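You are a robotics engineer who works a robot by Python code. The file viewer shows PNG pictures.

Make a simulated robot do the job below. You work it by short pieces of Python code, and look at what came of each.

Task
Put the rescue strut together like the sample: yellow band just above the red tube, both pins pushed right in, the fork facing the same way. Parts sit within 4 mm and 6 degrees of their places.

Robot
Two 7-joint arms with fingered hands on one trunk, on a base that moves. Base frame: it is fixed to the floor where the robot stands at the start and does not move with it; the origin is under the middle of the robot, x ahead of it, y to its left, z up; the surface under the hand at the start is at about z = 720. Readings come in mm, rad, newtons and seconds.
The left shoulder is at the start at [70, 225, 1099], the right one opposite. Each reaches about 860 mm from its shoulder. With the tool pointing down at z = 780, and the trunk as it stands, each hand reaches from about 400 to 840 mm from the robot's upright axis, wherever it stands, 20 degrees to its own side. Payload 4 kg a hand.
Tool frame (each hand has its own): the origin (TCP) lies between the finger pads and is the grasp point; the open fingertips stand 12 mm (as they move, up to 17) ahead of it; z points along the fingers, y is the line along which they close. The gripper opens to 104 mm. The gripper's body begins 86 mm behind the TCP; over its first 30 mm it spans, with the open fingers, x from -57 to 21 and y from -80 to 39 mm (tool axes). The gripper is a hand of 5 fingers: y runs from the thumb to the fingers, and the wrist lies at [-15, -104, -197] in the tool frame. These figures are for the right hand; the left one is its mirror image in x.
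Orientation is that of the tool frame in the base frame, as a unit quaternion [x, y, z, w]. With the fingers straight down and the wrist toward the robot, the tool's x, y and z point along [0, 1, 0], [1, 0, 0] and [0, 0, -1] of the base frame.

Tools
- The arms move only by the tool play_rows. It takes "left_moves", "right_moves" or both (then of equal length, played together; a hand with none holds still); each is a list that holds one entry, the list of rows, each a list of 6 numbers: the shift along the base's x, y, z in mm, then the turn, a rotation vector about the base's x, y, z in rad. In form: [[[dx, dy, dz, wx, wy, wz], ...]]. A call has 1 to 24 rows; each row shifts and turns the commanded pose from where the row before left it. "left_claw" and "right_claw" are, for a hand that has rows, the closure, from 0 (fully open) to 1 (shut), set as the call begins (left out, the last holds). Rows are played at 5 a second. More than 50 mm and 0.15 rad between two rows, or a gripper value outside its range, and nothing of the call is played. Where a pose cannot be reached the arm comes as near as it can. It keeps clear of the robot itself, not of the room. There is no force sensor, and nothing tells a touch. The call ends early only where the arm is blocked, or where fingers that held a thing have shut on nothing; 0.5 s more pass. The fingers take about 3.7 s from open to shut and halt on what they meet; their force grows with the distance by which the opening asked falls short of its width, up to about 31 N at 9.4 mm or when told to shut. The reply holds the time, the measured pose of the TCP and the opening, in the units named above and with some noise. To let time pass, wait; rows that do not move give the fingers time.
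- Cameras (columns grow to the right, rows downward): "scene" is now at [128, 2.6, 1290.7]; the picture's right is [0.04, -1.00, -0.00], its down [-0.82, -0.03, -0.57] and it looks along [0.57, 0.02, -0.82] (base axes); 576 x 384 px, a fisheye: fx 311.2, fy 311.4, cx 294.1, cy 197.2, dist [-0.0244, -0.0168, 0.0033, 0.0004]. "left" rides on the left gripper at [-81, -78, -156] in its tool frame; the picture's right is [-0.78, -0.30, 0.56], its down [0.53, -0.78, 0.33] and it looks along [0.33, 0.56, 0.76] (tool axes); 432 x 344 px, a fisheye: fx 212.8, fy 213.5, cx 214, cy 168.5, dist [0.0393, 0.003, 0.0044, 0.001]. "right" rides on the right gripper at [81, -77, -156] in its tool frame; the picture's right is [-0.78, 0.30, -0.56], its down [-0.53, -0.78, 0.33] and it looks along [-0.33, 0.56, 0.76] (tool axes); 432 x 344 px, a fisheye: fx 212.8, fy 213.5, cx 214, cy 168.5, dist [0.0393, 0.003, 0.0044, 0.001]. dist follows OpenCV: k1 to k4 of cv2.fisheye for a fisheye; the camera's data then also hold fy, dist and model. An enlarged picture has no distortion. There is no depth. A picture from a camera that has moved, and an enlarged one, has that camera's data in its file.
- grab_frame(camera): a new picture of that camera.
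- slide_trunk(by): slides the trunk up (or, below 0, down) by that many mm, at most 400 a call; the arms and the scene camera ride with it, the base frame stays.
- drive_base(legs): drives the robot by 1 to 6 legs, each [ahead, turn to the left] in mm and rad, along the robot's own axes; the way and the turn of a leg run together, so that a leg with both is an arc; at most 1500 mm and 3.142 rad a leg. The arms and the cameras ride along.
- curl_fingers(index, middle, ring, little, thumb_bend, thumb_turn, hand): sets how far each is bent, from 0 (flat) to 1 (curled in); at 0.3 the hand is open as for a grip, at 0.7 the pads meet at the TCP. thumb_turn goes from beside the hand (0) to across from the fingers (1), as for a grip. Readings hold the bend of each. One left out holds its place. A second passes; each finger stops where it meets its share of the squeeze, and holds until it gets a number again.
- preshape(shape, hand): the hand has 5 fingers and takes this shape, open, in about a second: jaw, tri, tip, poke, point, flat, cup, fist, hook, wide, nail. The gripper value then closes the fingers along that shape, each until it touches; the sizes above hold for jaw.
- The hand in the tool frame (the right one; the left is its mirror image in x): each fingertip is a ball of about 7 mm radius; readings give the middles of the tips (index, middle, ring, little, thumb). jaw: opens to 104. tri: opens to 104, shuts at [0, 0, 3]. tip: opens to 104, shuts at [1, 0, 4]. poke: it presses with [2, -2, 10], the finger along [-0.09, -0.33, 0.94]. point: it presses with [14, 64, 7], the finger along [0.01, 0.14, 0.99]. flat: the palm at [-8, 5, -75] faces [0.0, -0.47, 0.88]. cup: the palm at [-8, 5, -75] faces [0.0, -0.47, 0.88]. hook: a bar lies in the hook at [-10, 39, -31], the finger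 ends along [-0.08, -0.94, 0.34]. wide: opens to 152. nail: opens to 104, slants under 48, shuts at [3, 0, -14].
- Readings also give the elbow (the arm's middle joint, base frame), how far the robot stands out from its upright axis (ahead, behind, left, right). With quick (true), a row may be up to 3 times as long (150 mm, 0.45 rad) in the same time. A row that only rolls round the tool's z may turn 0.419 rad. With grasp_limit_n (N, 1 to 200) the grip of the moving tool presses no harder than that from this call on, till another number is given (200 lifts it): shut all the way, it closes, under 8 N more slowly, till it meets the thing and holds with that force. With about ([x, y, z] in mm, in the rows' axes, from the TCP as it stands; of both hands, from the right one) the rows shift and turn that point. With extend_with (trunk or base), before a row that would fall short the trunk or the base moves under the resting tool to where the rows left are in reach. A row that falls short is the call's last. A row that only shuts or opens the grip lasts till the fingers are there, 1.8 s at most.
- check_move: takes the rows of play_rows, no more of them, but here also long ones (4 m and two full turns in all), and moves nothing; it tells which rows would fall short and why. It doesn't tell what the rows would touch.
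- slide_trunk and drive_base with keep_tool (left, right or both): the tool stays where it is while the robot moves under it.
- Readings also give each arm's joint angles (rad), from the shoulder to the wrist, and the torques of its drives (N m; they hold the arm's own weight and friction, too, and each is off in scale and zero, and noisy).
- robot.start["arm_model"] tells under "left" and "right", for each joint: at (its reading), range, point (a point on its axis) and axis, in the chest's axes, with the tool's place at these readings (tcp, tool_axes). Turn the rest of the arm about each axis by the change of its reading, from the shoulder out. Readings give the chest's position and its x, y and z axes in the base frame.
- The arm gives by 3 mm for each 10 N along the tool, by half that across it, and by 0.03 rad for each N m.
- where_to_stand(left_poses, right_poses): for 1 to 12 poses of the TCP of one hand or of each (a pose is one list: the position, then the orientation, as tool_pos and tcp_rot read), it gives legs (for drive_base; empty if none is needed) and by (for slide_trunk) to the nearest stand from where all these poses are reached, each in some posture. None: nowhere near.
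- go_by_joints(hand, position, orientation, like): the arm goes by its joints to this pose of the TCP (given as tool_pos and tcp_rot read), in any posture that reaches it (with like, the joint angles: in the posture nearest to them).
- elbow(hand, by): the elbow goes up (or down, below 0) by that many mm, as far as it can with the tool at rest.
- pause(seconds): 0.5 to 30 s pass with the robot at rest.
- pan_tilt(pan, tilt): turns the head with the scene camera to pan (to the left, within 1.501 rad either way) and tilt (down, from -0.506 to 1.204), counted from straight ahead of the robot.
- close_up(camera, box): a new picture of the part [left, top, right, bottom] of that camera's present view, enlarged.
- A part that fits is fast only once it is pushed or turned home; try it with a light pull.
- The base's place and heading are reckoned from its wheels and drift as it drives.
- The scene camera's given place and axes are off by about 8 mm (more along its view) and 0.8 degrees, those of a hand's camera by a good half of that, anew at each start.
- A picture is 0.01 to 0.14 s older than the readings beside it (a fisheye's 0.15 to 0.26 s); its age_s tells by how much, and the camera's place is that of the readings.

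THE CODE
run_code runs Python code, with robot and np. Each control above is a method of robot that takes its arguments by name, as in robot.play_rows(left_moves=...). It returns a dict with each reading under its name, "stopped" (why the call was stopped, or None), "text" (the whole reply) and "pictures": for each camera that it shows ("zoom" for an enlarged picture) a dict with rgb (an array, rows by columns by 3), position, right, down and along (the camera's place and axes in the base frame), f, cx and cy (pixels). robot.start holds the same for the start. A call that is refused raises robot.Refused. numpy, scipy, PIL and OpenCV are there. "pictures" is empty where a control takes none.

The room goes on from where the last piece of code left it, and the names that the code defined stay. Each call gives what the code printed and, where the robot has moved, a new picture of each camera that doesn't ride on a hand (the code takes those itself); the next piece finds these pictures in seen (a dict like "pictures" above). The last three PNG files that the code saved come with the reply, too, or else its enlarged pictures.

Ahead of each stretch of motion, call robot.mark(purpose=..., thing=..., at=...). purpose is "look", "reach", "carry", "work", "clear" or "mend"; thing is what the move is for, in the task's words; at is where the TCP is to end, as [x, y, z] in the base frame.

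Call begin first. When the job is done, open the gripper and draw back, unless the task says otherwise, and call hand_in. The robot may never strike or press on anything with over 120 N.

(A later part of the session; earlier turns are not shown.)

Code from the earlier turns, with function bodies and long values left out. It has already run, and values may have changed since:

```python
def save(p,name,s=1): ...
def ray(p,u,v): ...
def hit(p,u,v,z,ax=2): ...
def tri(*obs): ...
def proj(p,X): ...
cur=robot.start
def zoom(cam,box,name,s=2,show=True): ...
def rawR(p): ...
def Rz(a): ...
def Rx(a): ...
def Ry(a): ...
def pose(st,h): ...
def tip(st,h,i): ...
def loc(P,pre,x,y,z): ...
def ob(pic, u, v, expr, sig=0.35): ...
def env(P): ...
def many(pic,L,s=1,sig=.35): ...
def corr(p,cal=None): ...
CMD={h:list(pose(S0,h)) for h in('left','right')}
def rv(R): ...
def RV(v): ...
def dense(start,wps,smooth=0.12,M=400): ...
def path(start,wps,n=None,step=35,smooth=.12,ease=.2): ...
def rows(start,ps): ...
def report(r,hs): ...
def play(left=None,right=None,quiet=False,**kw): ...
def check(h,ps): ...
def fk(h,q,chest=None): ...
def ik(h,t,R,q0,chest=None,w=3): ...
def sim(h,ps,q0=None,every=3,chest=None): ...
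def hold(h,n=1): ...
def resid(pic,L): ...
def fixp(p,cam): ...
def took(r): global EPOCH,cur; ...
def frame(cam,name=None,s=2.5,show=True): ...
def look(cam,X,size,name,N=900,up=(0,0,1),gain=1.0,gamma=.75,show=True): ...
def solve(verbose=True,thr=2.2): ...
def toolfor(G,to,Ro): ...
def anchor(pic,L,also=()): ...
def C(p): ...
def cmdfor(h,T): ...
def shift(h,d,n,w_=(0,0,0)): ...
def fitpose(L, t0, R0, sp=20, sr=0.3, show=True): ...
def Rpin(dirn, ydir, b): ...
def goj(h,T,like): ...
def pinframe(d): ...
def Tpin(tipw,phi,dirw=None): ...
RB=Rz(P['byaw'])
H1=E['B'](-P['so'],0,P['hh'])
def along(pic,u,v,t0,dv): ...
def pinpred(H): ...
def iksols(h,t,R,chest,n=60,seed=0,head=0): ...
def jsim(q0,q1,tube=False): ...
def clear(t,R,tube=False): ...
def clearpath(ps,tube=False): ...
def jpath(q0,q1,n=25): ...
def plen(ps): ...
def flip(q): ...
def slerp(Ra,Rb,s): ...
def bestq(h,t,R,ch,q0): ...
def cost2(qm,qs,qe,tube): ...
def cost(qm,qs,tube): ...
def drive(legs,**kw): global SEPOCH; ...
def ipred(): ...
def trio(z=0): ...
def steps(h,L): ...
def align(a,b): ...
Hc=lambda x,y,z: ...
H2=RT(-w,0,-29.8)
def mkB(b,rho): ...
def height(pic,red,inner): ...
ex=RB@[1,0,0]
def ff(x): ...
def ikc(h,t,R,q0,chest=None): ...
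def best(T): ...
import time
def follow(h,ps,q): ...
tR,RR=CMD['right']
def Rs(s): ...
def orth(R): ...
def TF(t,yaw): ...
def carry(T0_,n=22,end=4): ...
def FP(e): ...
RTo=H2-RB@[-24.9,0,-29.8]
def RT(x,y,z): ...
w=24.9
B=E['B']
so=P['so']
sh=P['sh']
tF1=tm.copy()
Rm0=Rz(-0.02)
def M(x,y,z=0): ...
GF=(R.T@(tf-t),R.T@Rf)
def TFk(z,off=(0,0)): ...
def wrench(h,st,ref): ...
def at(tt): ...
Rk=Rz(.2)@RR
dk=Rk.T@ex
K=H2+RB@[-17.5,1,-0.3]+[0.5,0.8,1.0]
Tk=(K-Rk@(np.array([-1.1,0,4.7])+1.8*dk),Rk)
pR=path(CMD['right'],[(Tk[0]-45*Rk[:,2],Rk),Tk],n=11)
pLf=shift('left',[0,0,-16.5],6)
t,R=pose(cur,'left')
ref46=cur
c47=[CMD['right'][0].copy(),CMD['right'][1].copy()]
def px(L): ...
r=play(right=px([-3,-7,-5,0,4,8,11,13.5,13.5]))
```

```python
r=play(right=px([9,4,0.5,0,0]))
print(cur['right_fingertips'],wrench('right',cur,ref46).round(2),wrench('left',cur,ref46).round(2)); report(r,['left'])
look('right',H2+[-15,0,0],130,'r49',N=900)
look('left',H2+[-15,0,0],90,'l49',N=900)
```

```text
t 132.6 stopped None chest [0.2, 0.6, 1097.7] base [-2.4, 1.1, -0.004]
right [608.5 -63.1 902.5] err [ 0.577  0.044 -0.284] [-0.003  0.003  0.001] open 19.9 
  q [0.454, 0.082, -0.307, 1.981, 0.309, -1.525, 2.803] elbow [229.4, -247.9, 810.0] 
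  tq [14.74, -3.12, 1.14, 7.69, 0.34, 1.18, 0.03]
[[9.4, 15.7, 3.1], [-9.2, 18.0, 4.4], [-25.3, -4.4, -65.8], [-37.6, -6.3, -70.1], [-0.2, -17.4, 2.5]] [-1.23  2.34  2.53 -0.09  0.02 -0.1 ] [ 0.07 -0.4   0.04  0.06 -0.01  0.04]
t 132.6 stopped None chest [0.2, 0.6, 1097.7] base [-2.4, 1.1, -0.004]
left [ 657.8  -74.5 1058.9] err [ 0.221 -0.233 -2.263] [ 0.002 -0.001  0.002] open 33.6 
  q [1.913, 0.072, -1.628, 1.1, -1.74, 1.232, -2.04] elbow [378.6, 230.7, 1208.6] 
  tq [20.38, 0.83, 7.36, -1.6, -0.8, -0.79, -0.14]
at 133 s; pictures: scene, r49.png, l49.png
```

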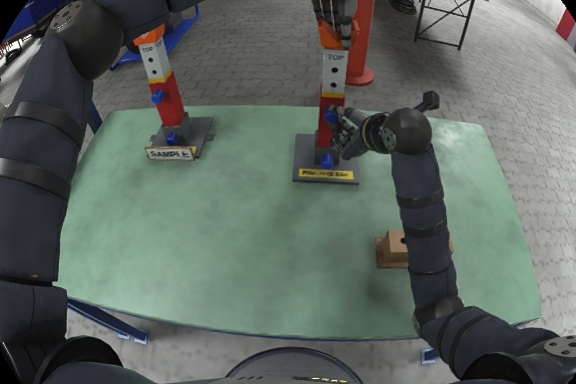

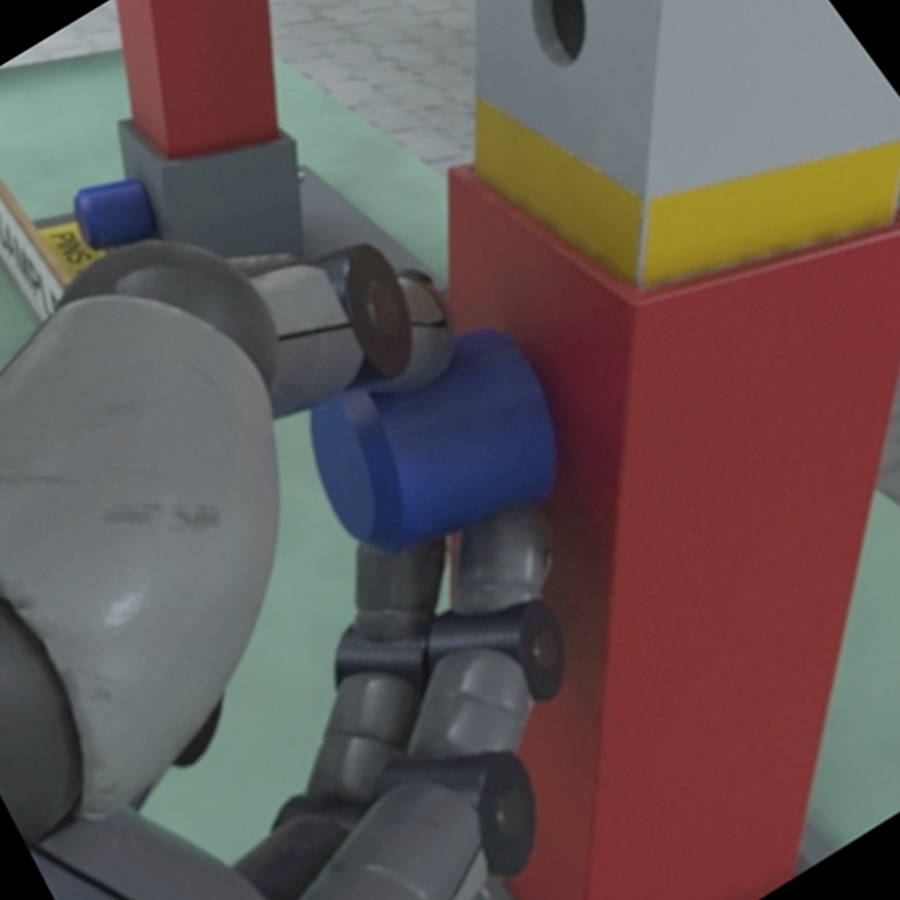

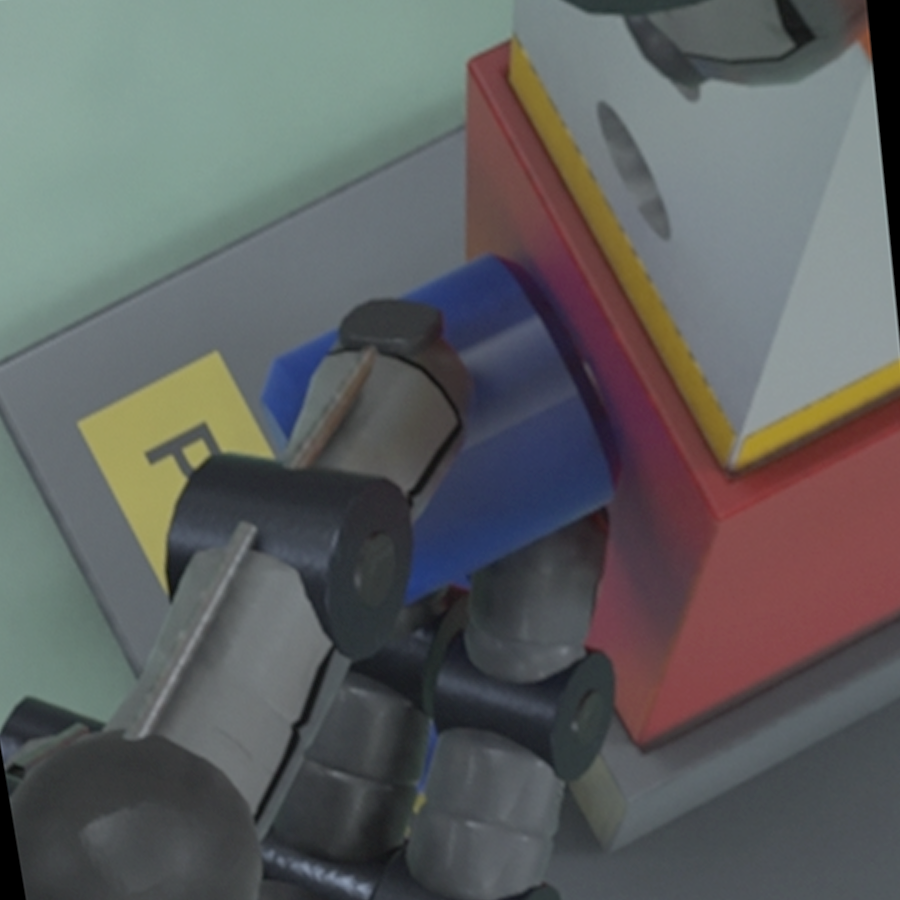

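```python
r=play(right=px([-1.5,-2.7,-2.7]))
print(cur['right_fingertips'],wrench('right',cur,ref46).round(2),wrench('left',cur,ref46).round(2))
look('left',H2+[-15,0,0],90,'l50',N=900)
```

```text
t 133.4 stopped None chest [0.1, 0.7, 1097.7] base [-2.5, 1.1, -0.004]
right [607.5 -63.1 903.5] err [ 2.277 -0.004  0.716] [-0.003  0.003  0.001] open 19.9 
  q [0.45, 0.084, -0.307, 1.991, 0.309, -1.529, 2.805] elbow [227.7, -246.4, 811.7] 
  tq [14.31, -2.17, 1.74, 7.69, 0.2, 1.33, 0.03]
[[9.4, 15.7, 3.1], [-9.2, 18.0, 4.4], [-25.3, -4.4, -65.8], [-37.6, -6.3, -70.1], [-0.2, -17.4, 2.5]] [-0.63  1.33  2.5  -0.02 -0.06 -0.01] [ 0.05 -0.19  0.16  0.02  0.    0.03]
at 133 s; pictures: scene, l50.png
```

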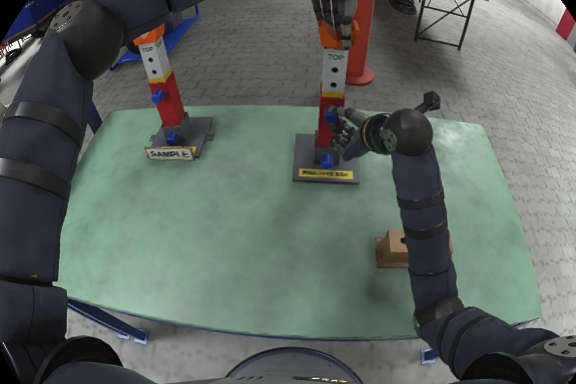

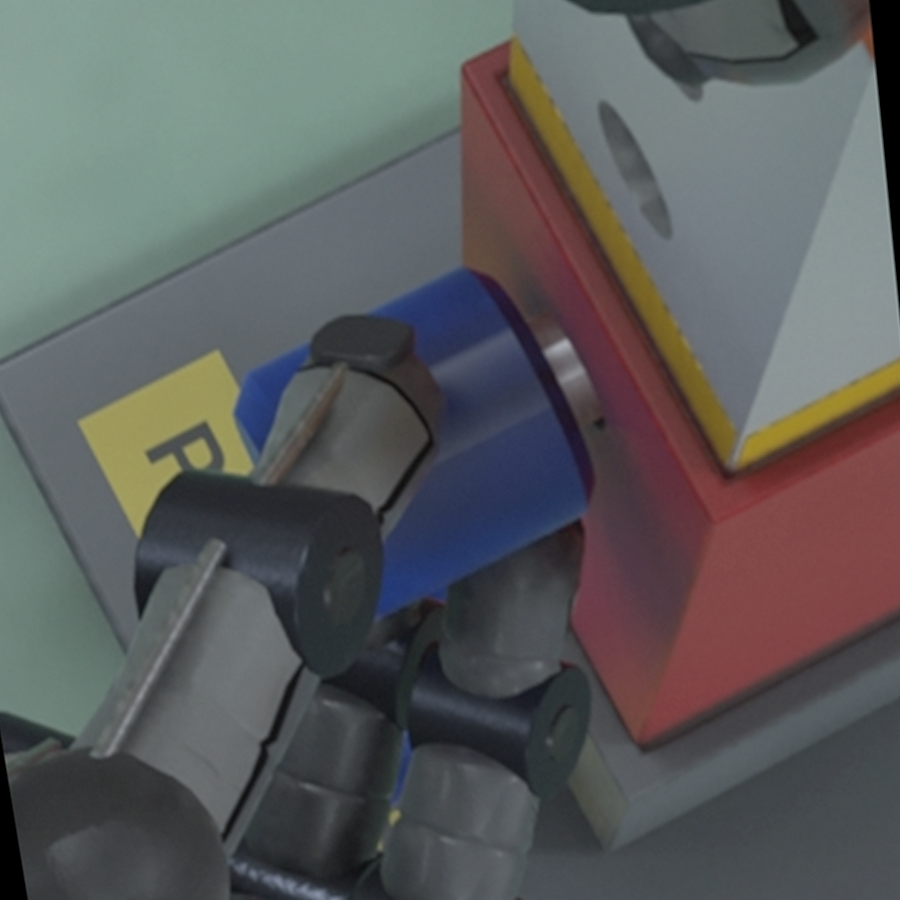

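```python
r=play(right=px([1,4.5,7,7,3.2]))
robot.mark(purpose='work',thing='fork',at=[float(x) for x in CMD['left'][0]+[0,0,-5.5]])
cL=[CMD['left'][0].copy(),CMD['left'][1].copy()]
r=play(left=steps('left',[[0,0,-2.5],[0,0,-5.5],[0,0,-8],[0,0,-10],[0,0,-10]]))
print(cur['left_fingertips'],wrench('right',cur,ref46).round(2),wrench('left',cur,ref46).round(2))
look('left',H2+[-15,0,0],90,'l51',N=900)
look('scene',tF1+[-10,0,8],100,'s51',N=900)
look('right',tF1+[-10,-10,0],120,'r51',N=900)
```

```text
t 134.9 stopped None chest [-0.1, 0.8, 1097.7] base [-2.4, 1.1, -0.004]
right [612.8 -62.8 903.1] err [1.678 0.4   0.316] [-0.002  0.004 -0.001] open 20.1 
  q [0.461, 0.079, -0.302, 1.969, 0.312, -1.524, 2.796] elbow [232.5, -245.9, 808.9] 
  tq [15.96, -2.9, 2.22, 7.19, 0.06, 1.78, 0.0]
t 136.1 stopped None chest [-0.9, -0.1, 1098.0] base [-2.5, 1.1, -0.004]
left [ 657.4  -76.4 1053.4] err [-0.179 -2.133  2.237] [-0.001 -0.001  0.002] open 33.9 
  q [1.902, 0.072, -1.634, 1.105, -1.747, 1.222, -2.033] elbow [379.5, 227.1, 1204.3] 
  tq [16.73, 0.29, 5.49, -1.05, -0.44, -0.17, -0.23]
[[-6.0, 25.7, 3.0], [10.8, 25.0, 4.2], [27.8, 24.8, 0.0], [43.5, 34.0, -11.6], [0.4, -30.9, 3.0]] [ 1.26  2.16  4.56 -0.08  0.04 -0.02] [-0.08 -0.04 -5.82  0.06  0.    0.05]
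at 136 s; pictures: scene, l51.png, s51.png, r51.png
```

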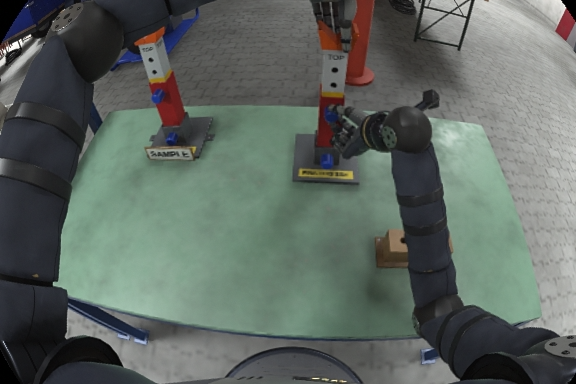

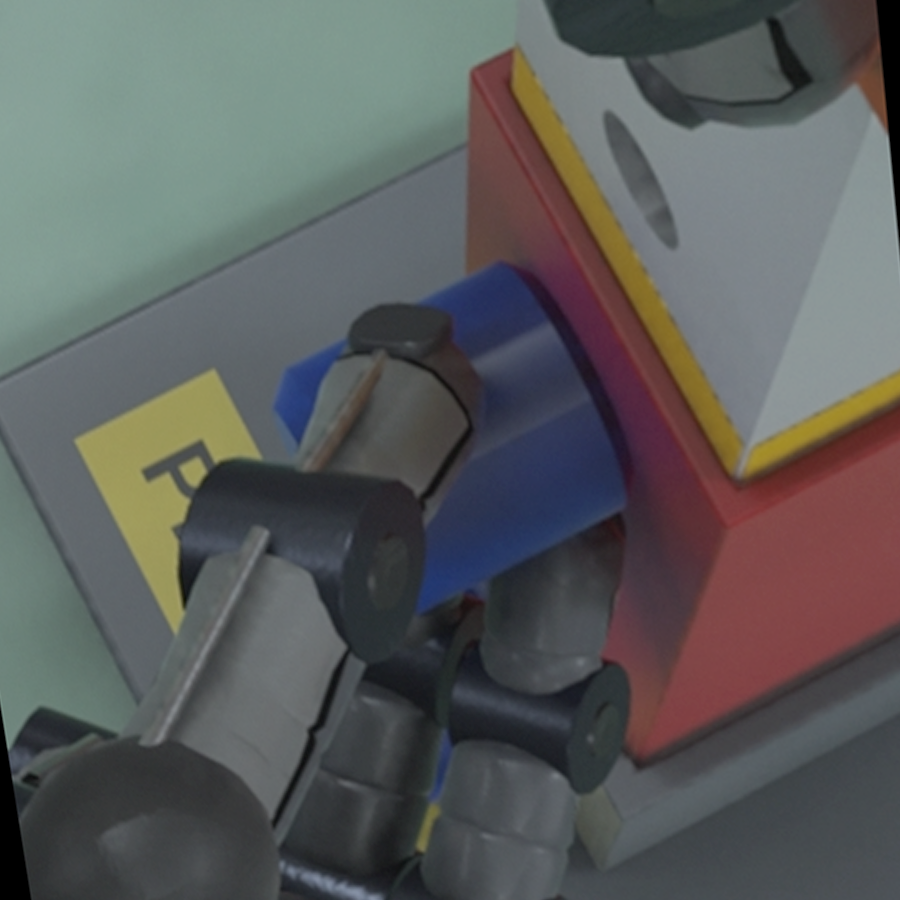

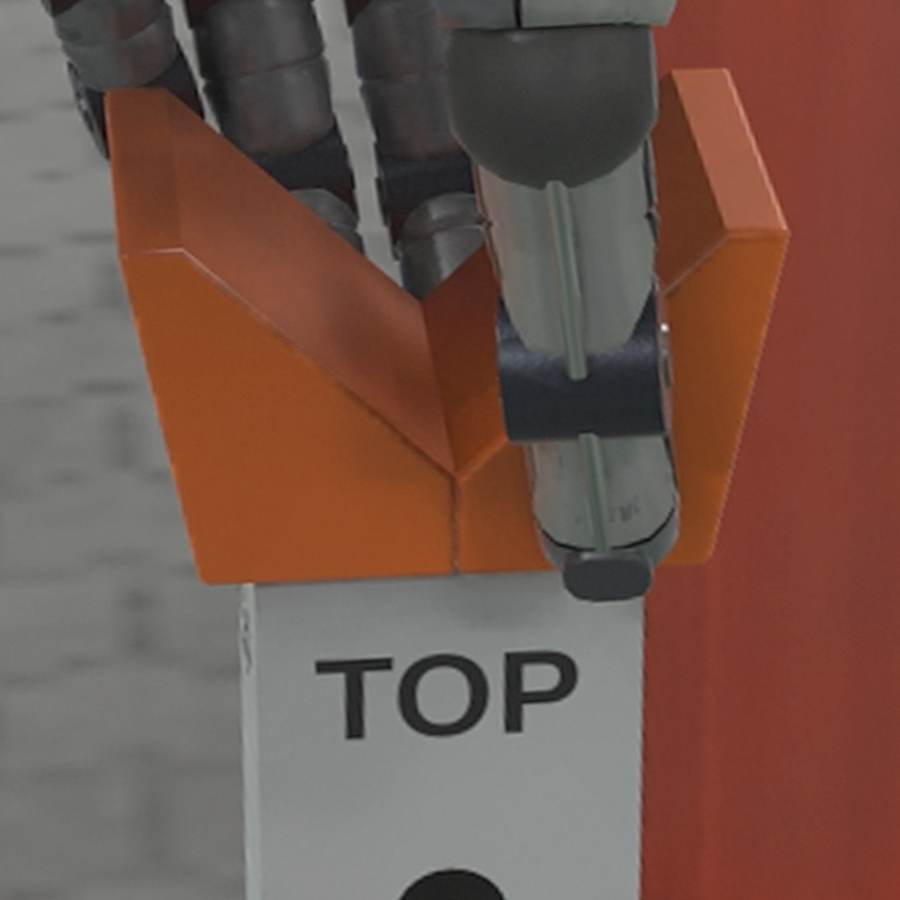

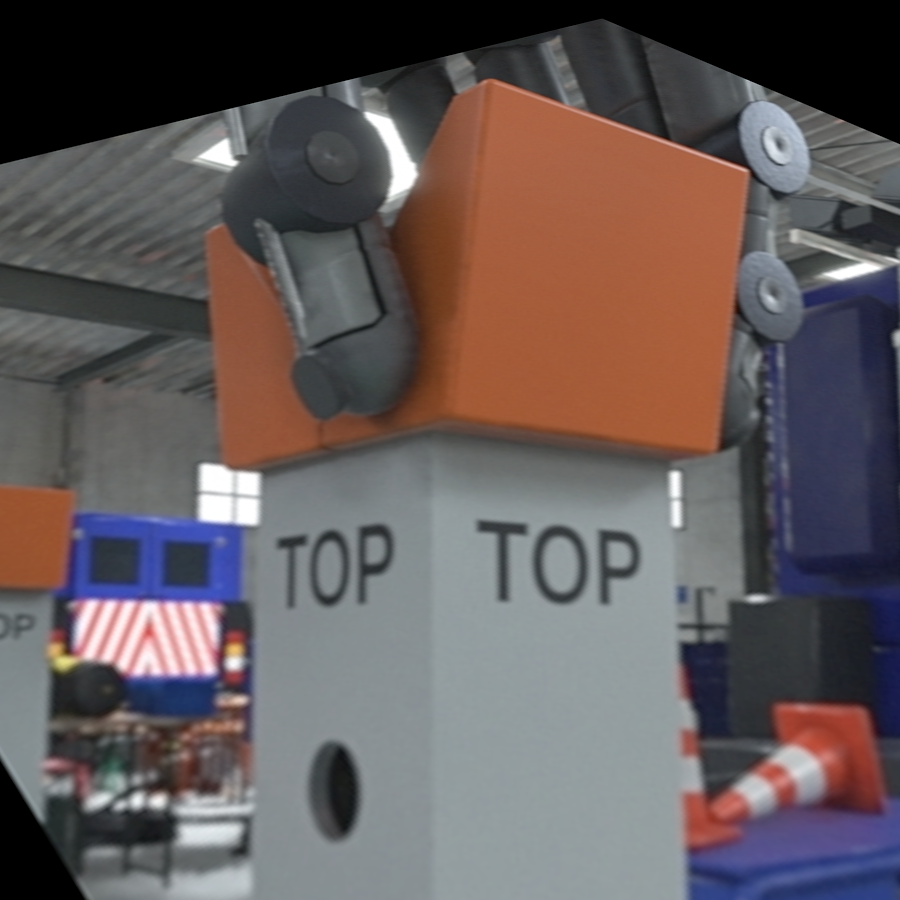

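```python
robot.mark(purpose='clear',thing='upper pin',at=[570.,-190.,925.])
r=play(left=steps('left',[[0,0,-2.5],[0,0,-5],[0,0,-5],[0,0,-1],[0,0,3.5]]),right=hold('right',5),right_claw=0.45)
look('left',H2+[-15,0,0],90,'l52',N=900)
look('right',H2+[-15,0,0],130,'r52',N=900)
tl_,Rl_=CMD['left']; tr_,Rr_=CMD['right']
TLe=(np.array([560,70,1150.]),Rl_); TRe=(np.array([570,-190,925.]),Rz(.25)@Rr_)
pLe=[tuple(CMD['left'])]*4+path(CMD['left'],[(tl_-62*Rl_[:,2],Rl_),TLe],n=11)
pRe=path(CMD['right'],[(tr_-45*Rr_[:,2]-6*ex,Rr_),TRe],n=10)
check('left',pLe); check('right',pRe)
for p_ in pLe[4:]: print((p_[0]-tF1).round())
```

```text
t 137.6 stopped None chest [-1.1, 0.2, 1097.9] base [-2.5, 1.1, -0.004]
left [ 656.   -75.3 1053.2] err [-1.579 -1.033 -1.463] [-0.001 -0.001  0.002] open 33.9 
  q [1.904, 0.073, -1.634, 1.112, -1.749, 1.223, -2.03] elbow [382.1, 228.8, 1202.8] 
  tq [19.29, 1.54, 6.4, -0.88, -0.62, -0.5, -0.11]
right [611.9 -62.9 904.4] err [0.778 0.3   1.616] [-0.001  0.002  0.001] open 59.2 
  q [0.463, 0.079, -0.302, 1.97, 0.312, -1.524, 2.796] elbow [232.8, -247.0, 811.4] 
  tq [13.92, -1.8, 2.35, 5.71, -0.35, 1.05, 0.13]
every row is in reach
left fingertips at the last pose, as now bent (base frame): [[585.0, 61.0, 1146.0], [585.0, 78.0, 1143.0], [586.0, 96.0, 1145.0], [595.0, 112.0, 1154.0], [529.0, 70.0, 1146.0]]
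every row is in reach
right fingertips at the last pose, as now bent (base frame): [[585.0, -202.0, 885.0], [571.0, -190.0, 888.0], [515.0, -220.0, 932.0], [502.0, -218.0, 930.0], [567.0, -179.0, 961.0]]
[  3. -13.  23.]
[  3. -10.  43.]
[ 3. -6. 67.]
[-7.  8. 79.]
[-21.  28.  84.]
[-35.  47.  88.]
[-49.  67.  93.]
[-63.  87.  98.]
[-77. 106. 103.]
[-89. 122. 107.]
[-94. 130. 109.]
at 138 s; pictures: scene, l52.png, r52.png
```

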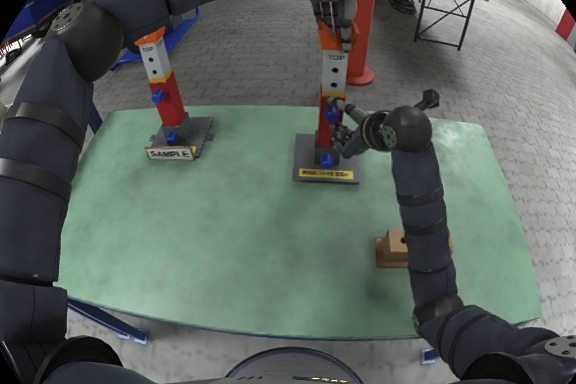

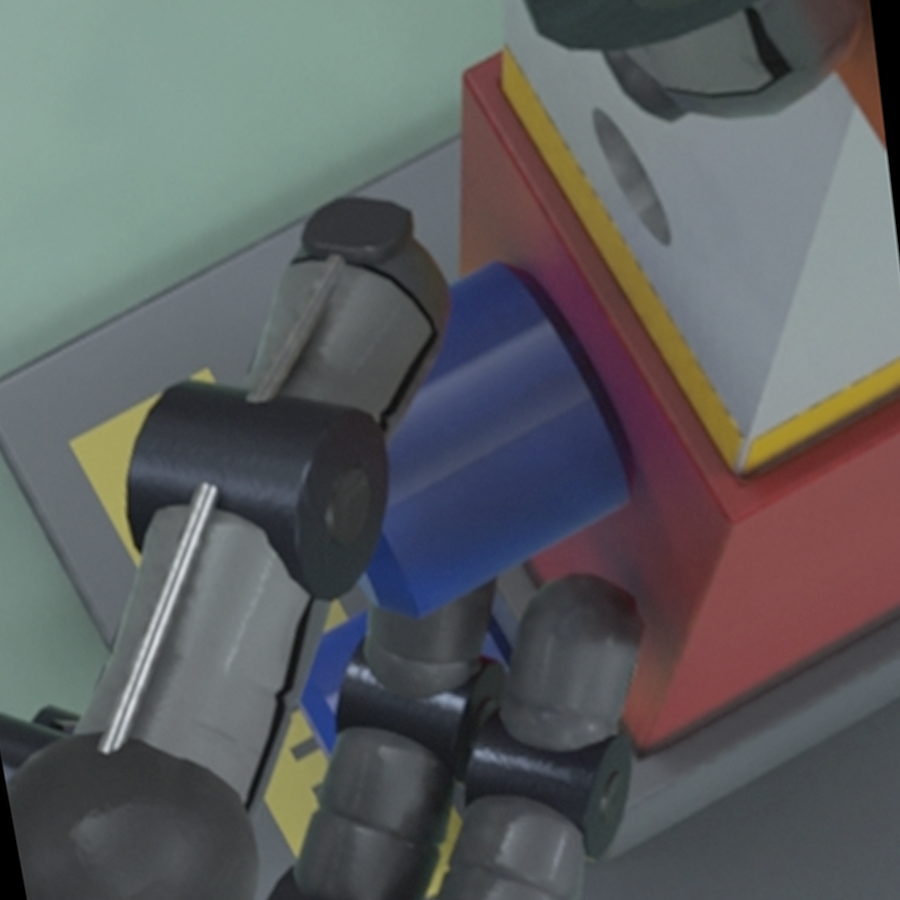

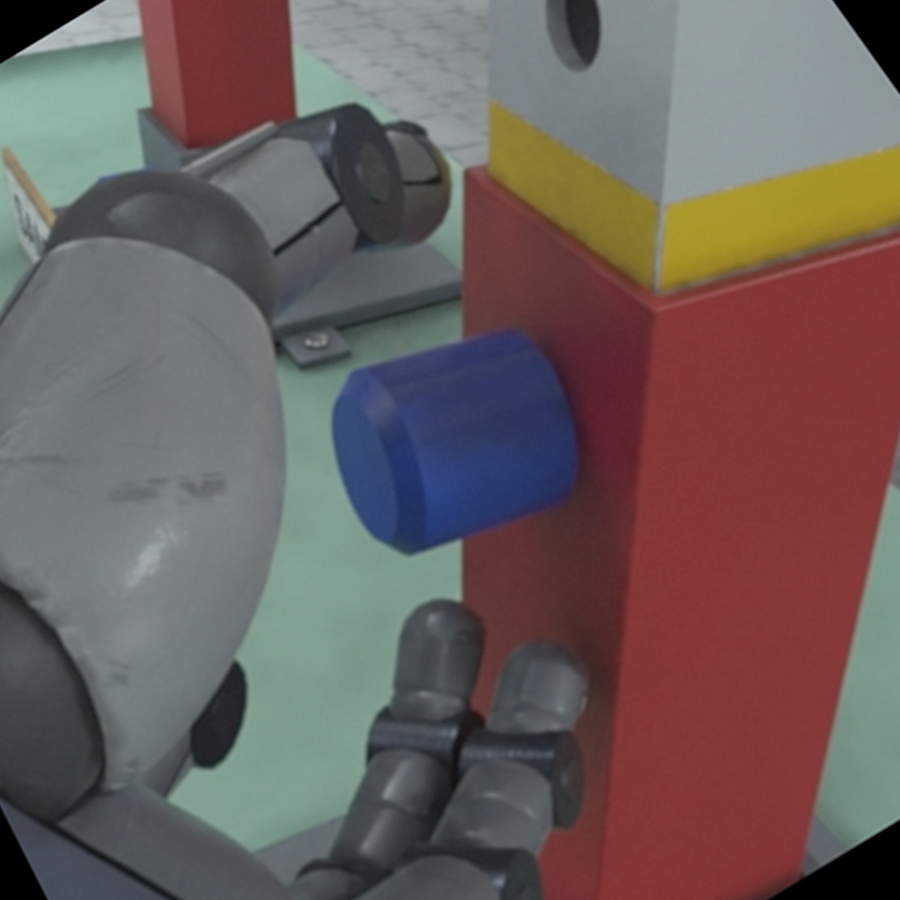

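```python
robot.mark(purpose='clear',thing='fork',at=[float(x) for x in TLe[0]])
r=play(left=[pLe[0]]+pLe+[pLe[-1]],right=pRe,left_claw=0,right_claw=0)
look('scene',[680,140,900],620,'s53_all',N=1200)
look('right',[650,-61,900],420,'r53_all',N=1100)
look('left',[650,-61,930],330,'l53_all',N=1000)
```

```text
t 141.8 stopped None chest [-1.6, 0.7, 1097.0] base [-2.5, 1.1, -0.004]
left [ 559.    68.4 1149.6] err [-1.  -1.6 -0.4] [ 0.002 -0.001  0.002] open 96.3 
  q [2.11, 0.546, -1.538, 1.62, -1.599, 1.419, -2.018] elbow [317.7, 380.6, 1246.0] 
  tq [15.11, -2.33, 7.09, -2.22, -0.68, -0.61, -0.14]
right [ 570.5 -188.7  925.3] err [0.5 1.3 0.3] [ 0.     0.004 -0.   ] open 99.0 
  q [0.407, 0.368, 0.051, 2.026, 0.895, -1.639, 2.457] elbow [209.6, -342.5, 821.8] 
  tq [12.34, 3.36, 2.82, 5.48, 0.14, 0.84, 0.11]
at 145 s; pictures: scene, s53_all.png, r53_all.png, l53_all.png
```

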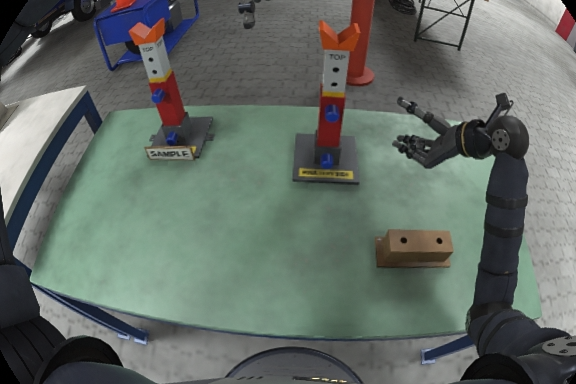

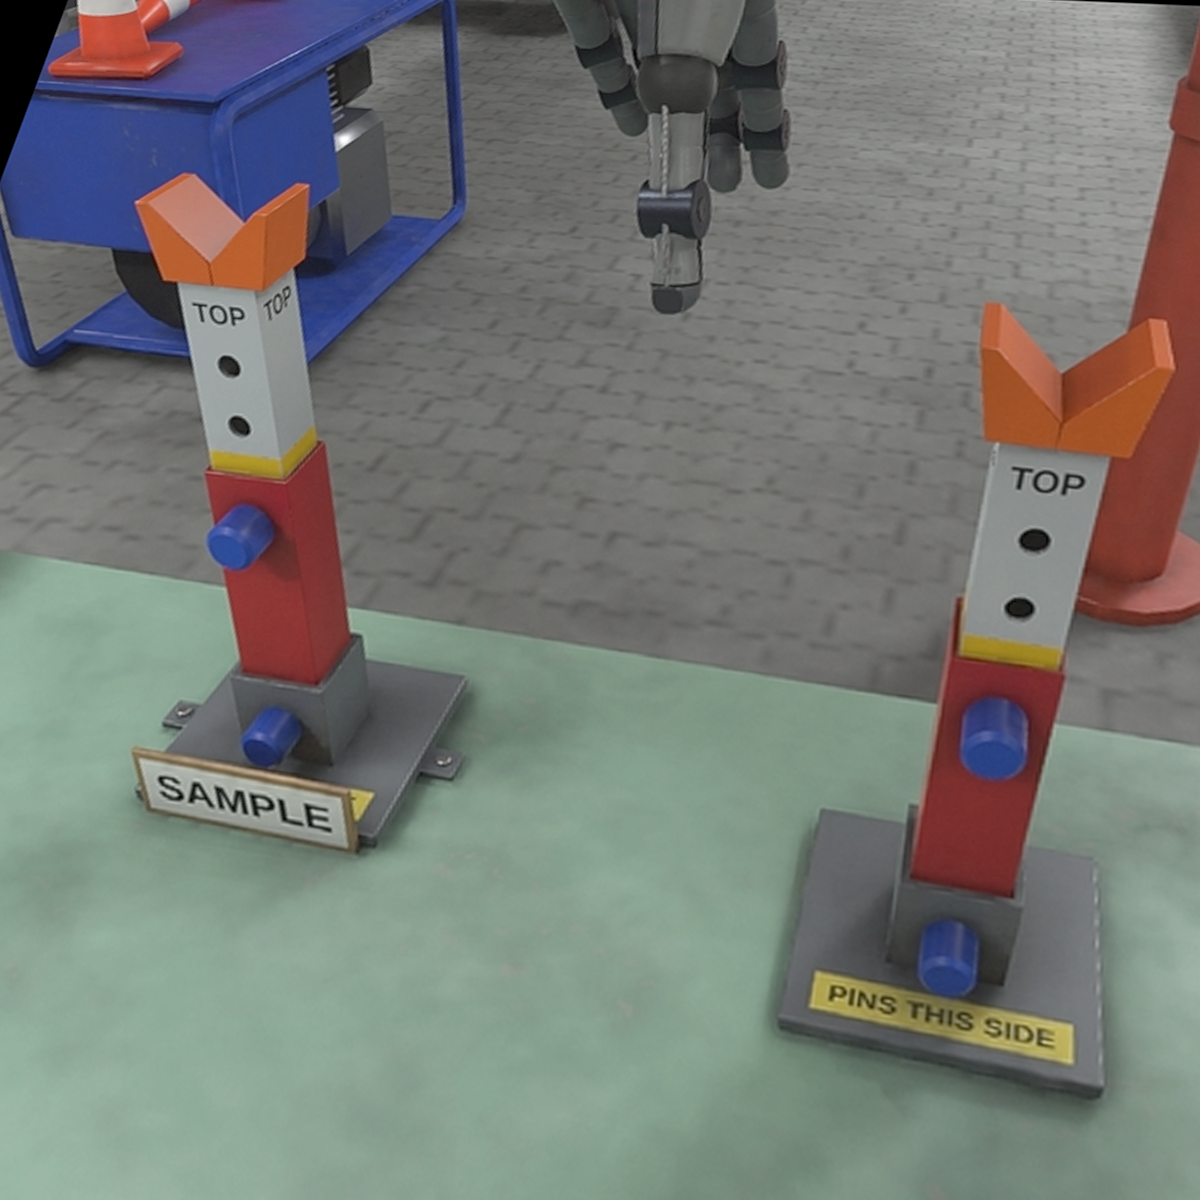

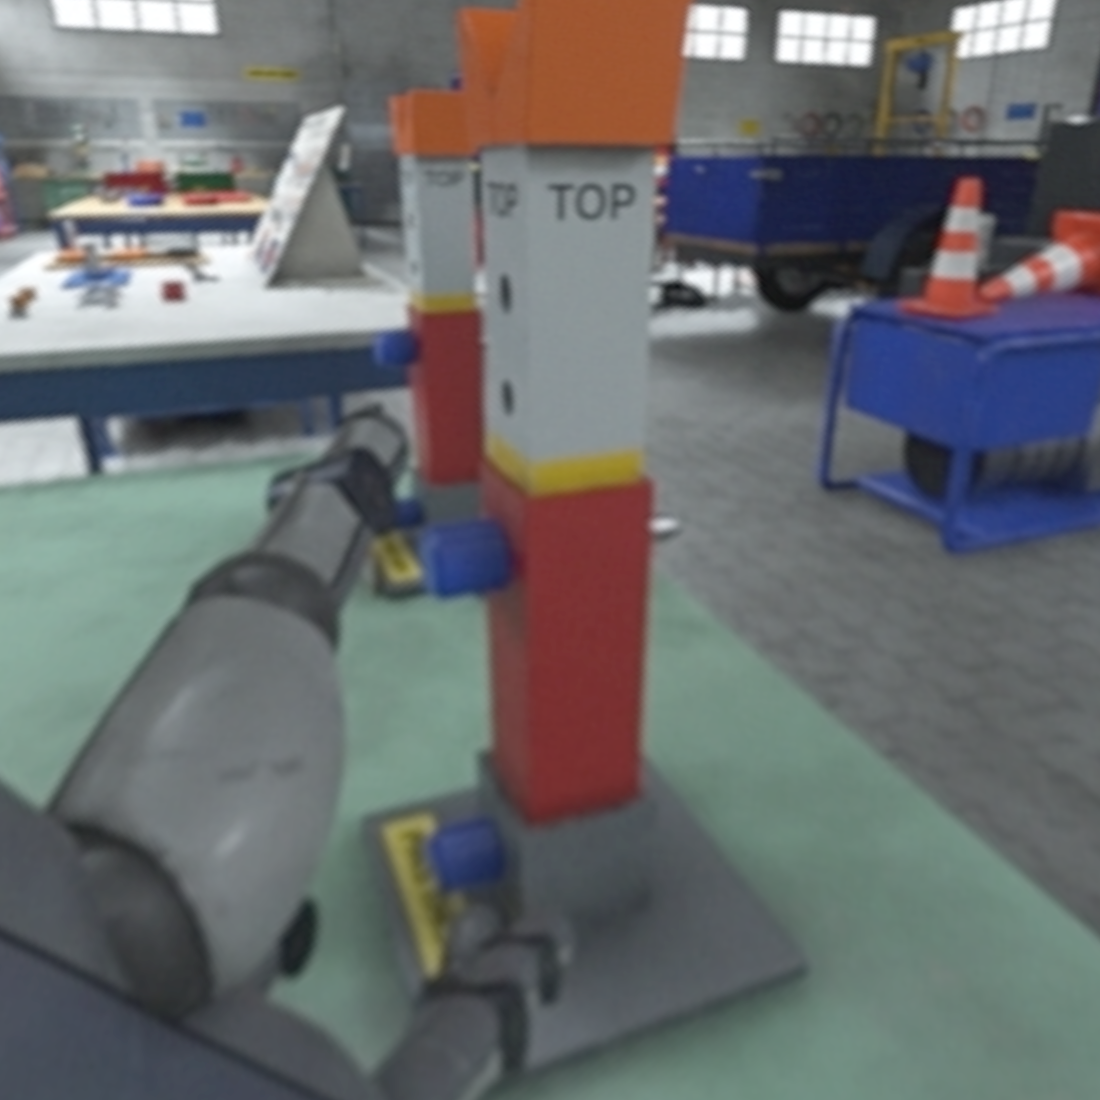

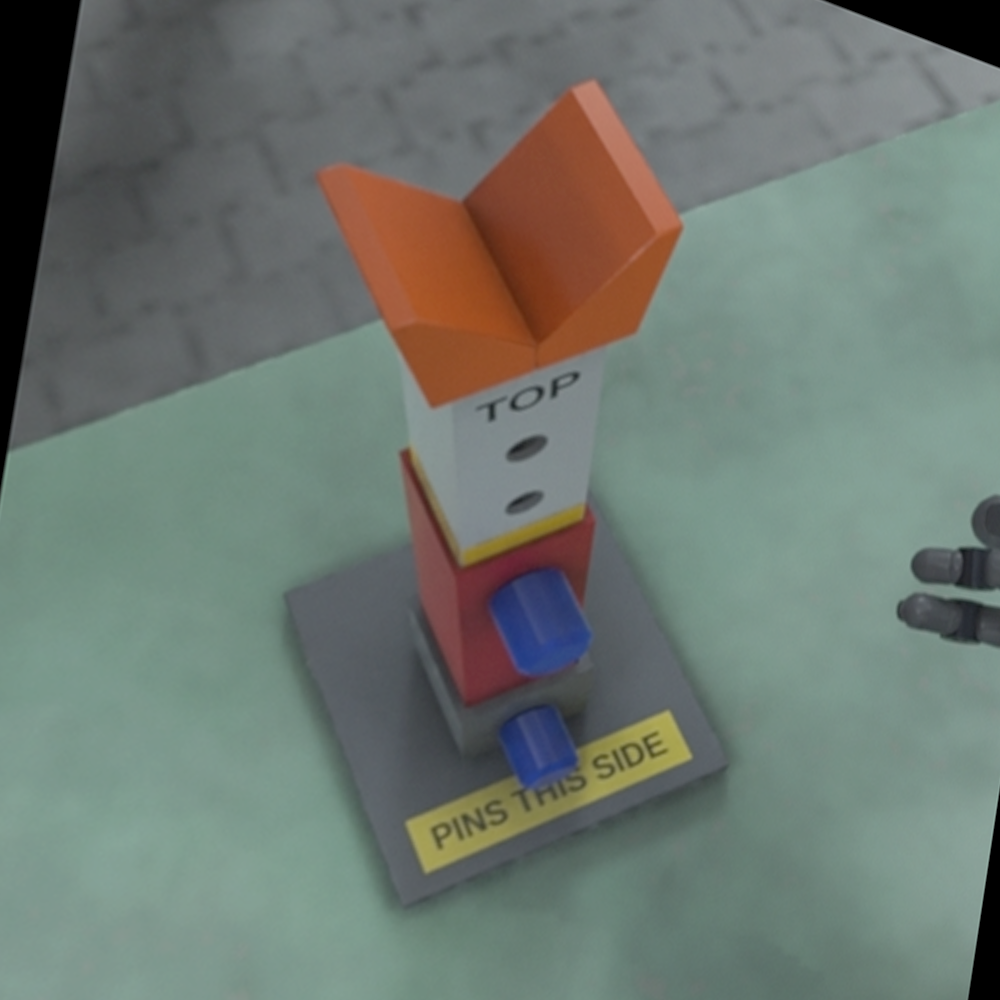

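```python
look('right',H2+[20,0,0],130,'r54_up',N=900)
look('right',H1+[20,0,0],130,'r54_low',N=900,gamma=.6)
look('scene',tF1+[0,0,-35],200,'s54_top',N=1100)
```

```text
at 149 s; pictures: r54_up.png, r54_low.png, s54_top.png
```

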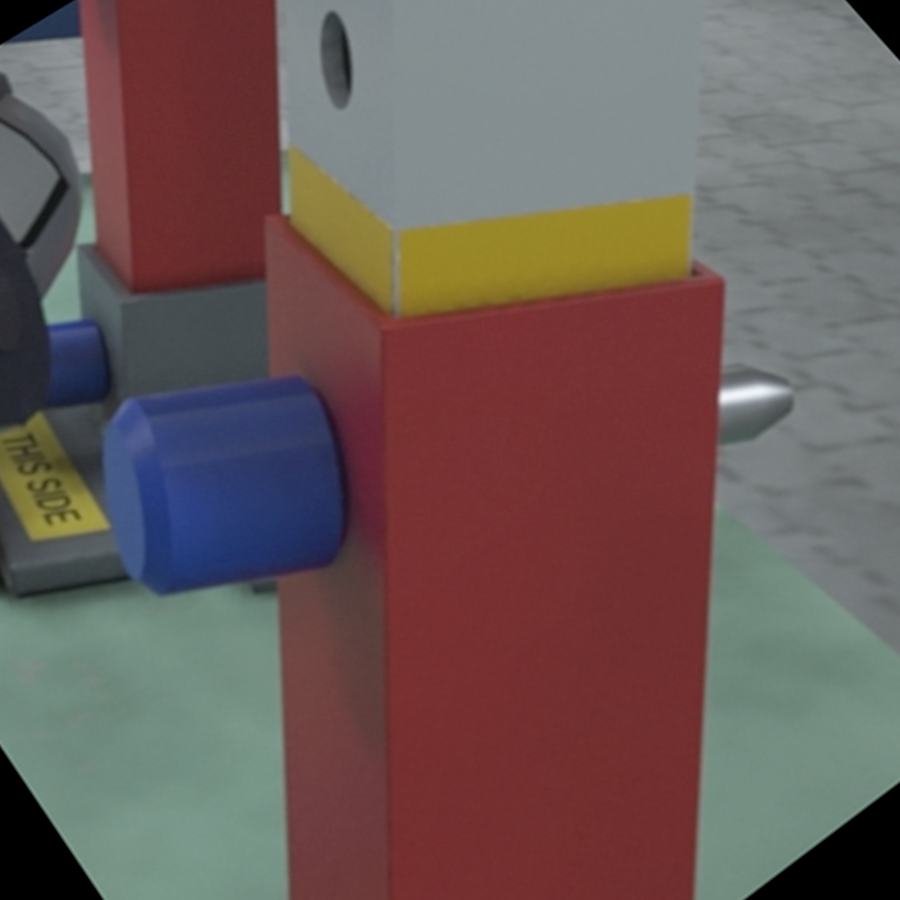

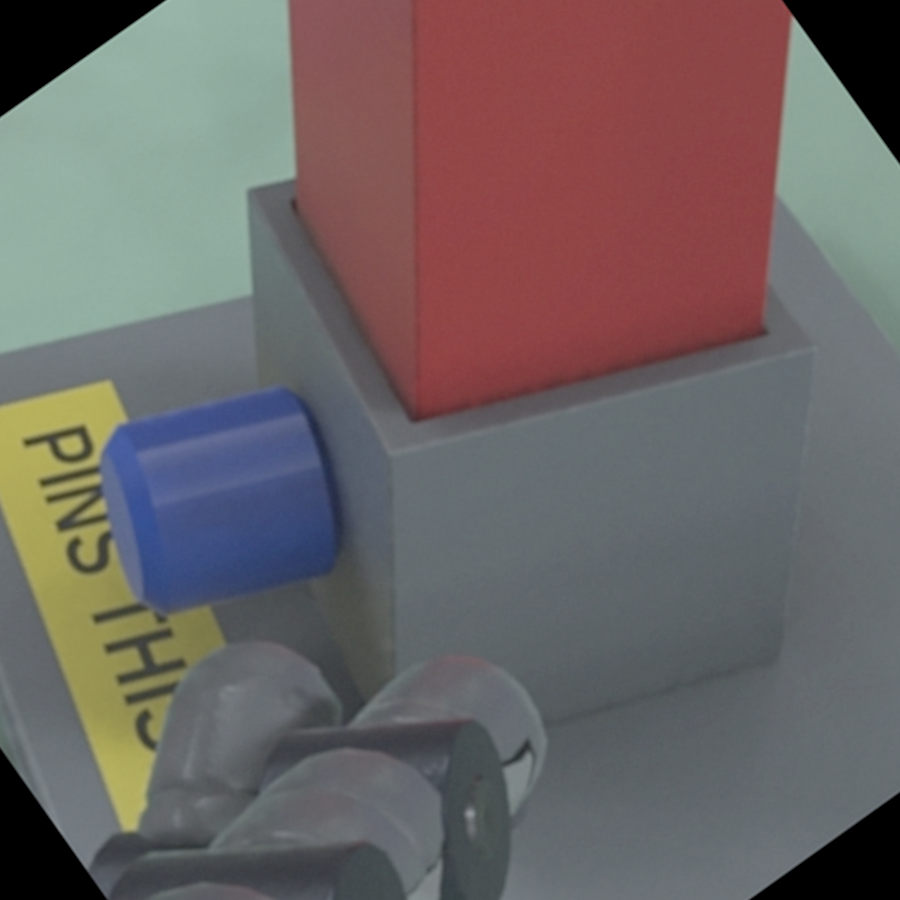

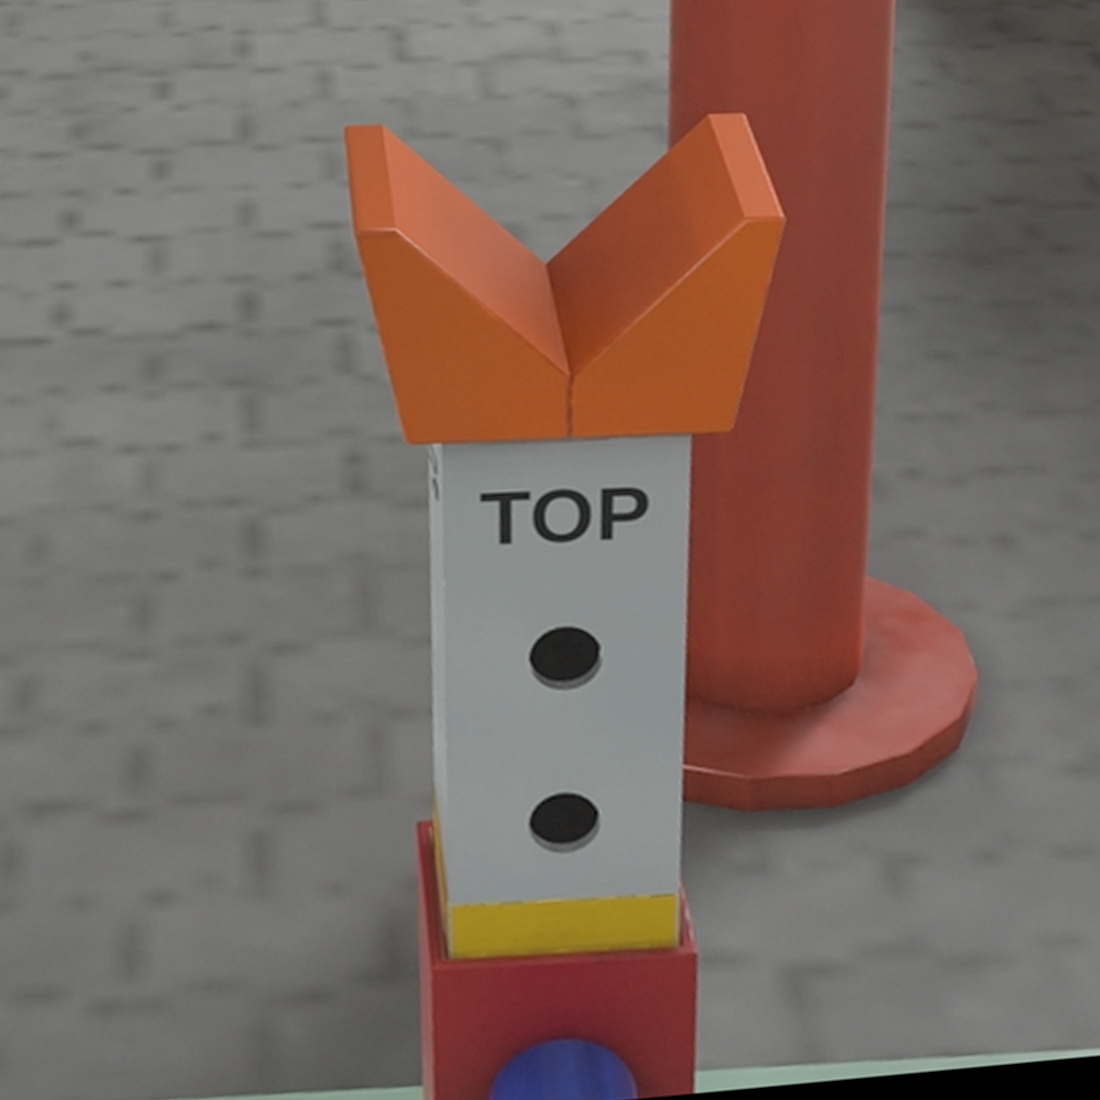

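```python
anchor('r54_up',[(265,217,RT(-w,w,0)),(381,330,RT(-w,-w,0)),(725,281,RT(w,-w,0))]); print('upper knob top, tip',along('r54_up',125,504,H2,ex),along('r54_up',793,399,H2,ex))
anchor('r54_low',[(247,190,B(-so,so,sh)),(391,455,B(-so,-so,sh)),(817,348,B(so,-so,sh))]); print('lower knob top',along('r54_low',122,525,H1,ex))
Ls=[('s54_top',u,v,FP(e)) for u,v,e in[(344,126,'a,c,h'),(383,125,'a,d,h'),(356,234,'-a,c,h'),(398,232,'-a,d,h'),(708,114,'a,-d,h'),(746,113,'a,-c,h'),(745,220,'-a,-d,h'),(786,219,'-a,-c,h'),(571,376,'-a,0,v'),(546,264,'a,0,v'),(408,444,'-a,b,0'),(732,431,'-a,-b,0')]]
Ls+=[('l53_all',u,v,FP(e)) for u,v,e in[(316,172,'a,c,h'),(596,79,'a,-c,h'),(684,226,'-a,-c,h'),(389,331,'-a,c,h'),(434,407,'-a,b,0'),(639,330,'-a,-b,0')]]
Ls+=[('r53_all',u,v,FP(e)) for u,v,e in[(524,144,'-a,-b,0'),(675,145,'a,-b,0')]]
tf,Rf=fitpose(Ls,tF1,Rm0); print('fork off the socket axis',tf-np.r_[RTo[:2],1040.4],np.degrees(rv(Rf@RB.T)))
time.sleep(2.5)
look('right',H2+[20,0,0],130,'r55_up',N=900)
look('right',H1+[20,0,0],130,'r55_low',N=900,gamma=.6)
look('scene',tF1+[0,0,-35],200,'s55_top',N=1100)
```

```text
r54_up shift [-0.394  0.004 -0.337] spread [0.43 0.07 0.49]
upper knob top, tip -28.60371800002193 75.69753708571125
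r54_low shift [-0.493 -0.563 -0.838] spread [0.15 0.17 0.11]
lower knob top -29.32860292954442
res mm [0.73 0.41 0.55 0.21 0.64 0.4  0.78 0.54 0.64 0.68 0.77 0.66 0.95 1.13 0.9  0.68 1.41 1.73 0.47 0.78] sd [0.156 0.112 0.113 0.003 0.003 0.003]
fork off the socket axis [ 0.056 -0.343 -0.092] [-0.096 -0.088  0.121]
at 154 s; pictures: r55_up.png, r55_low.png, s55_top.png
```

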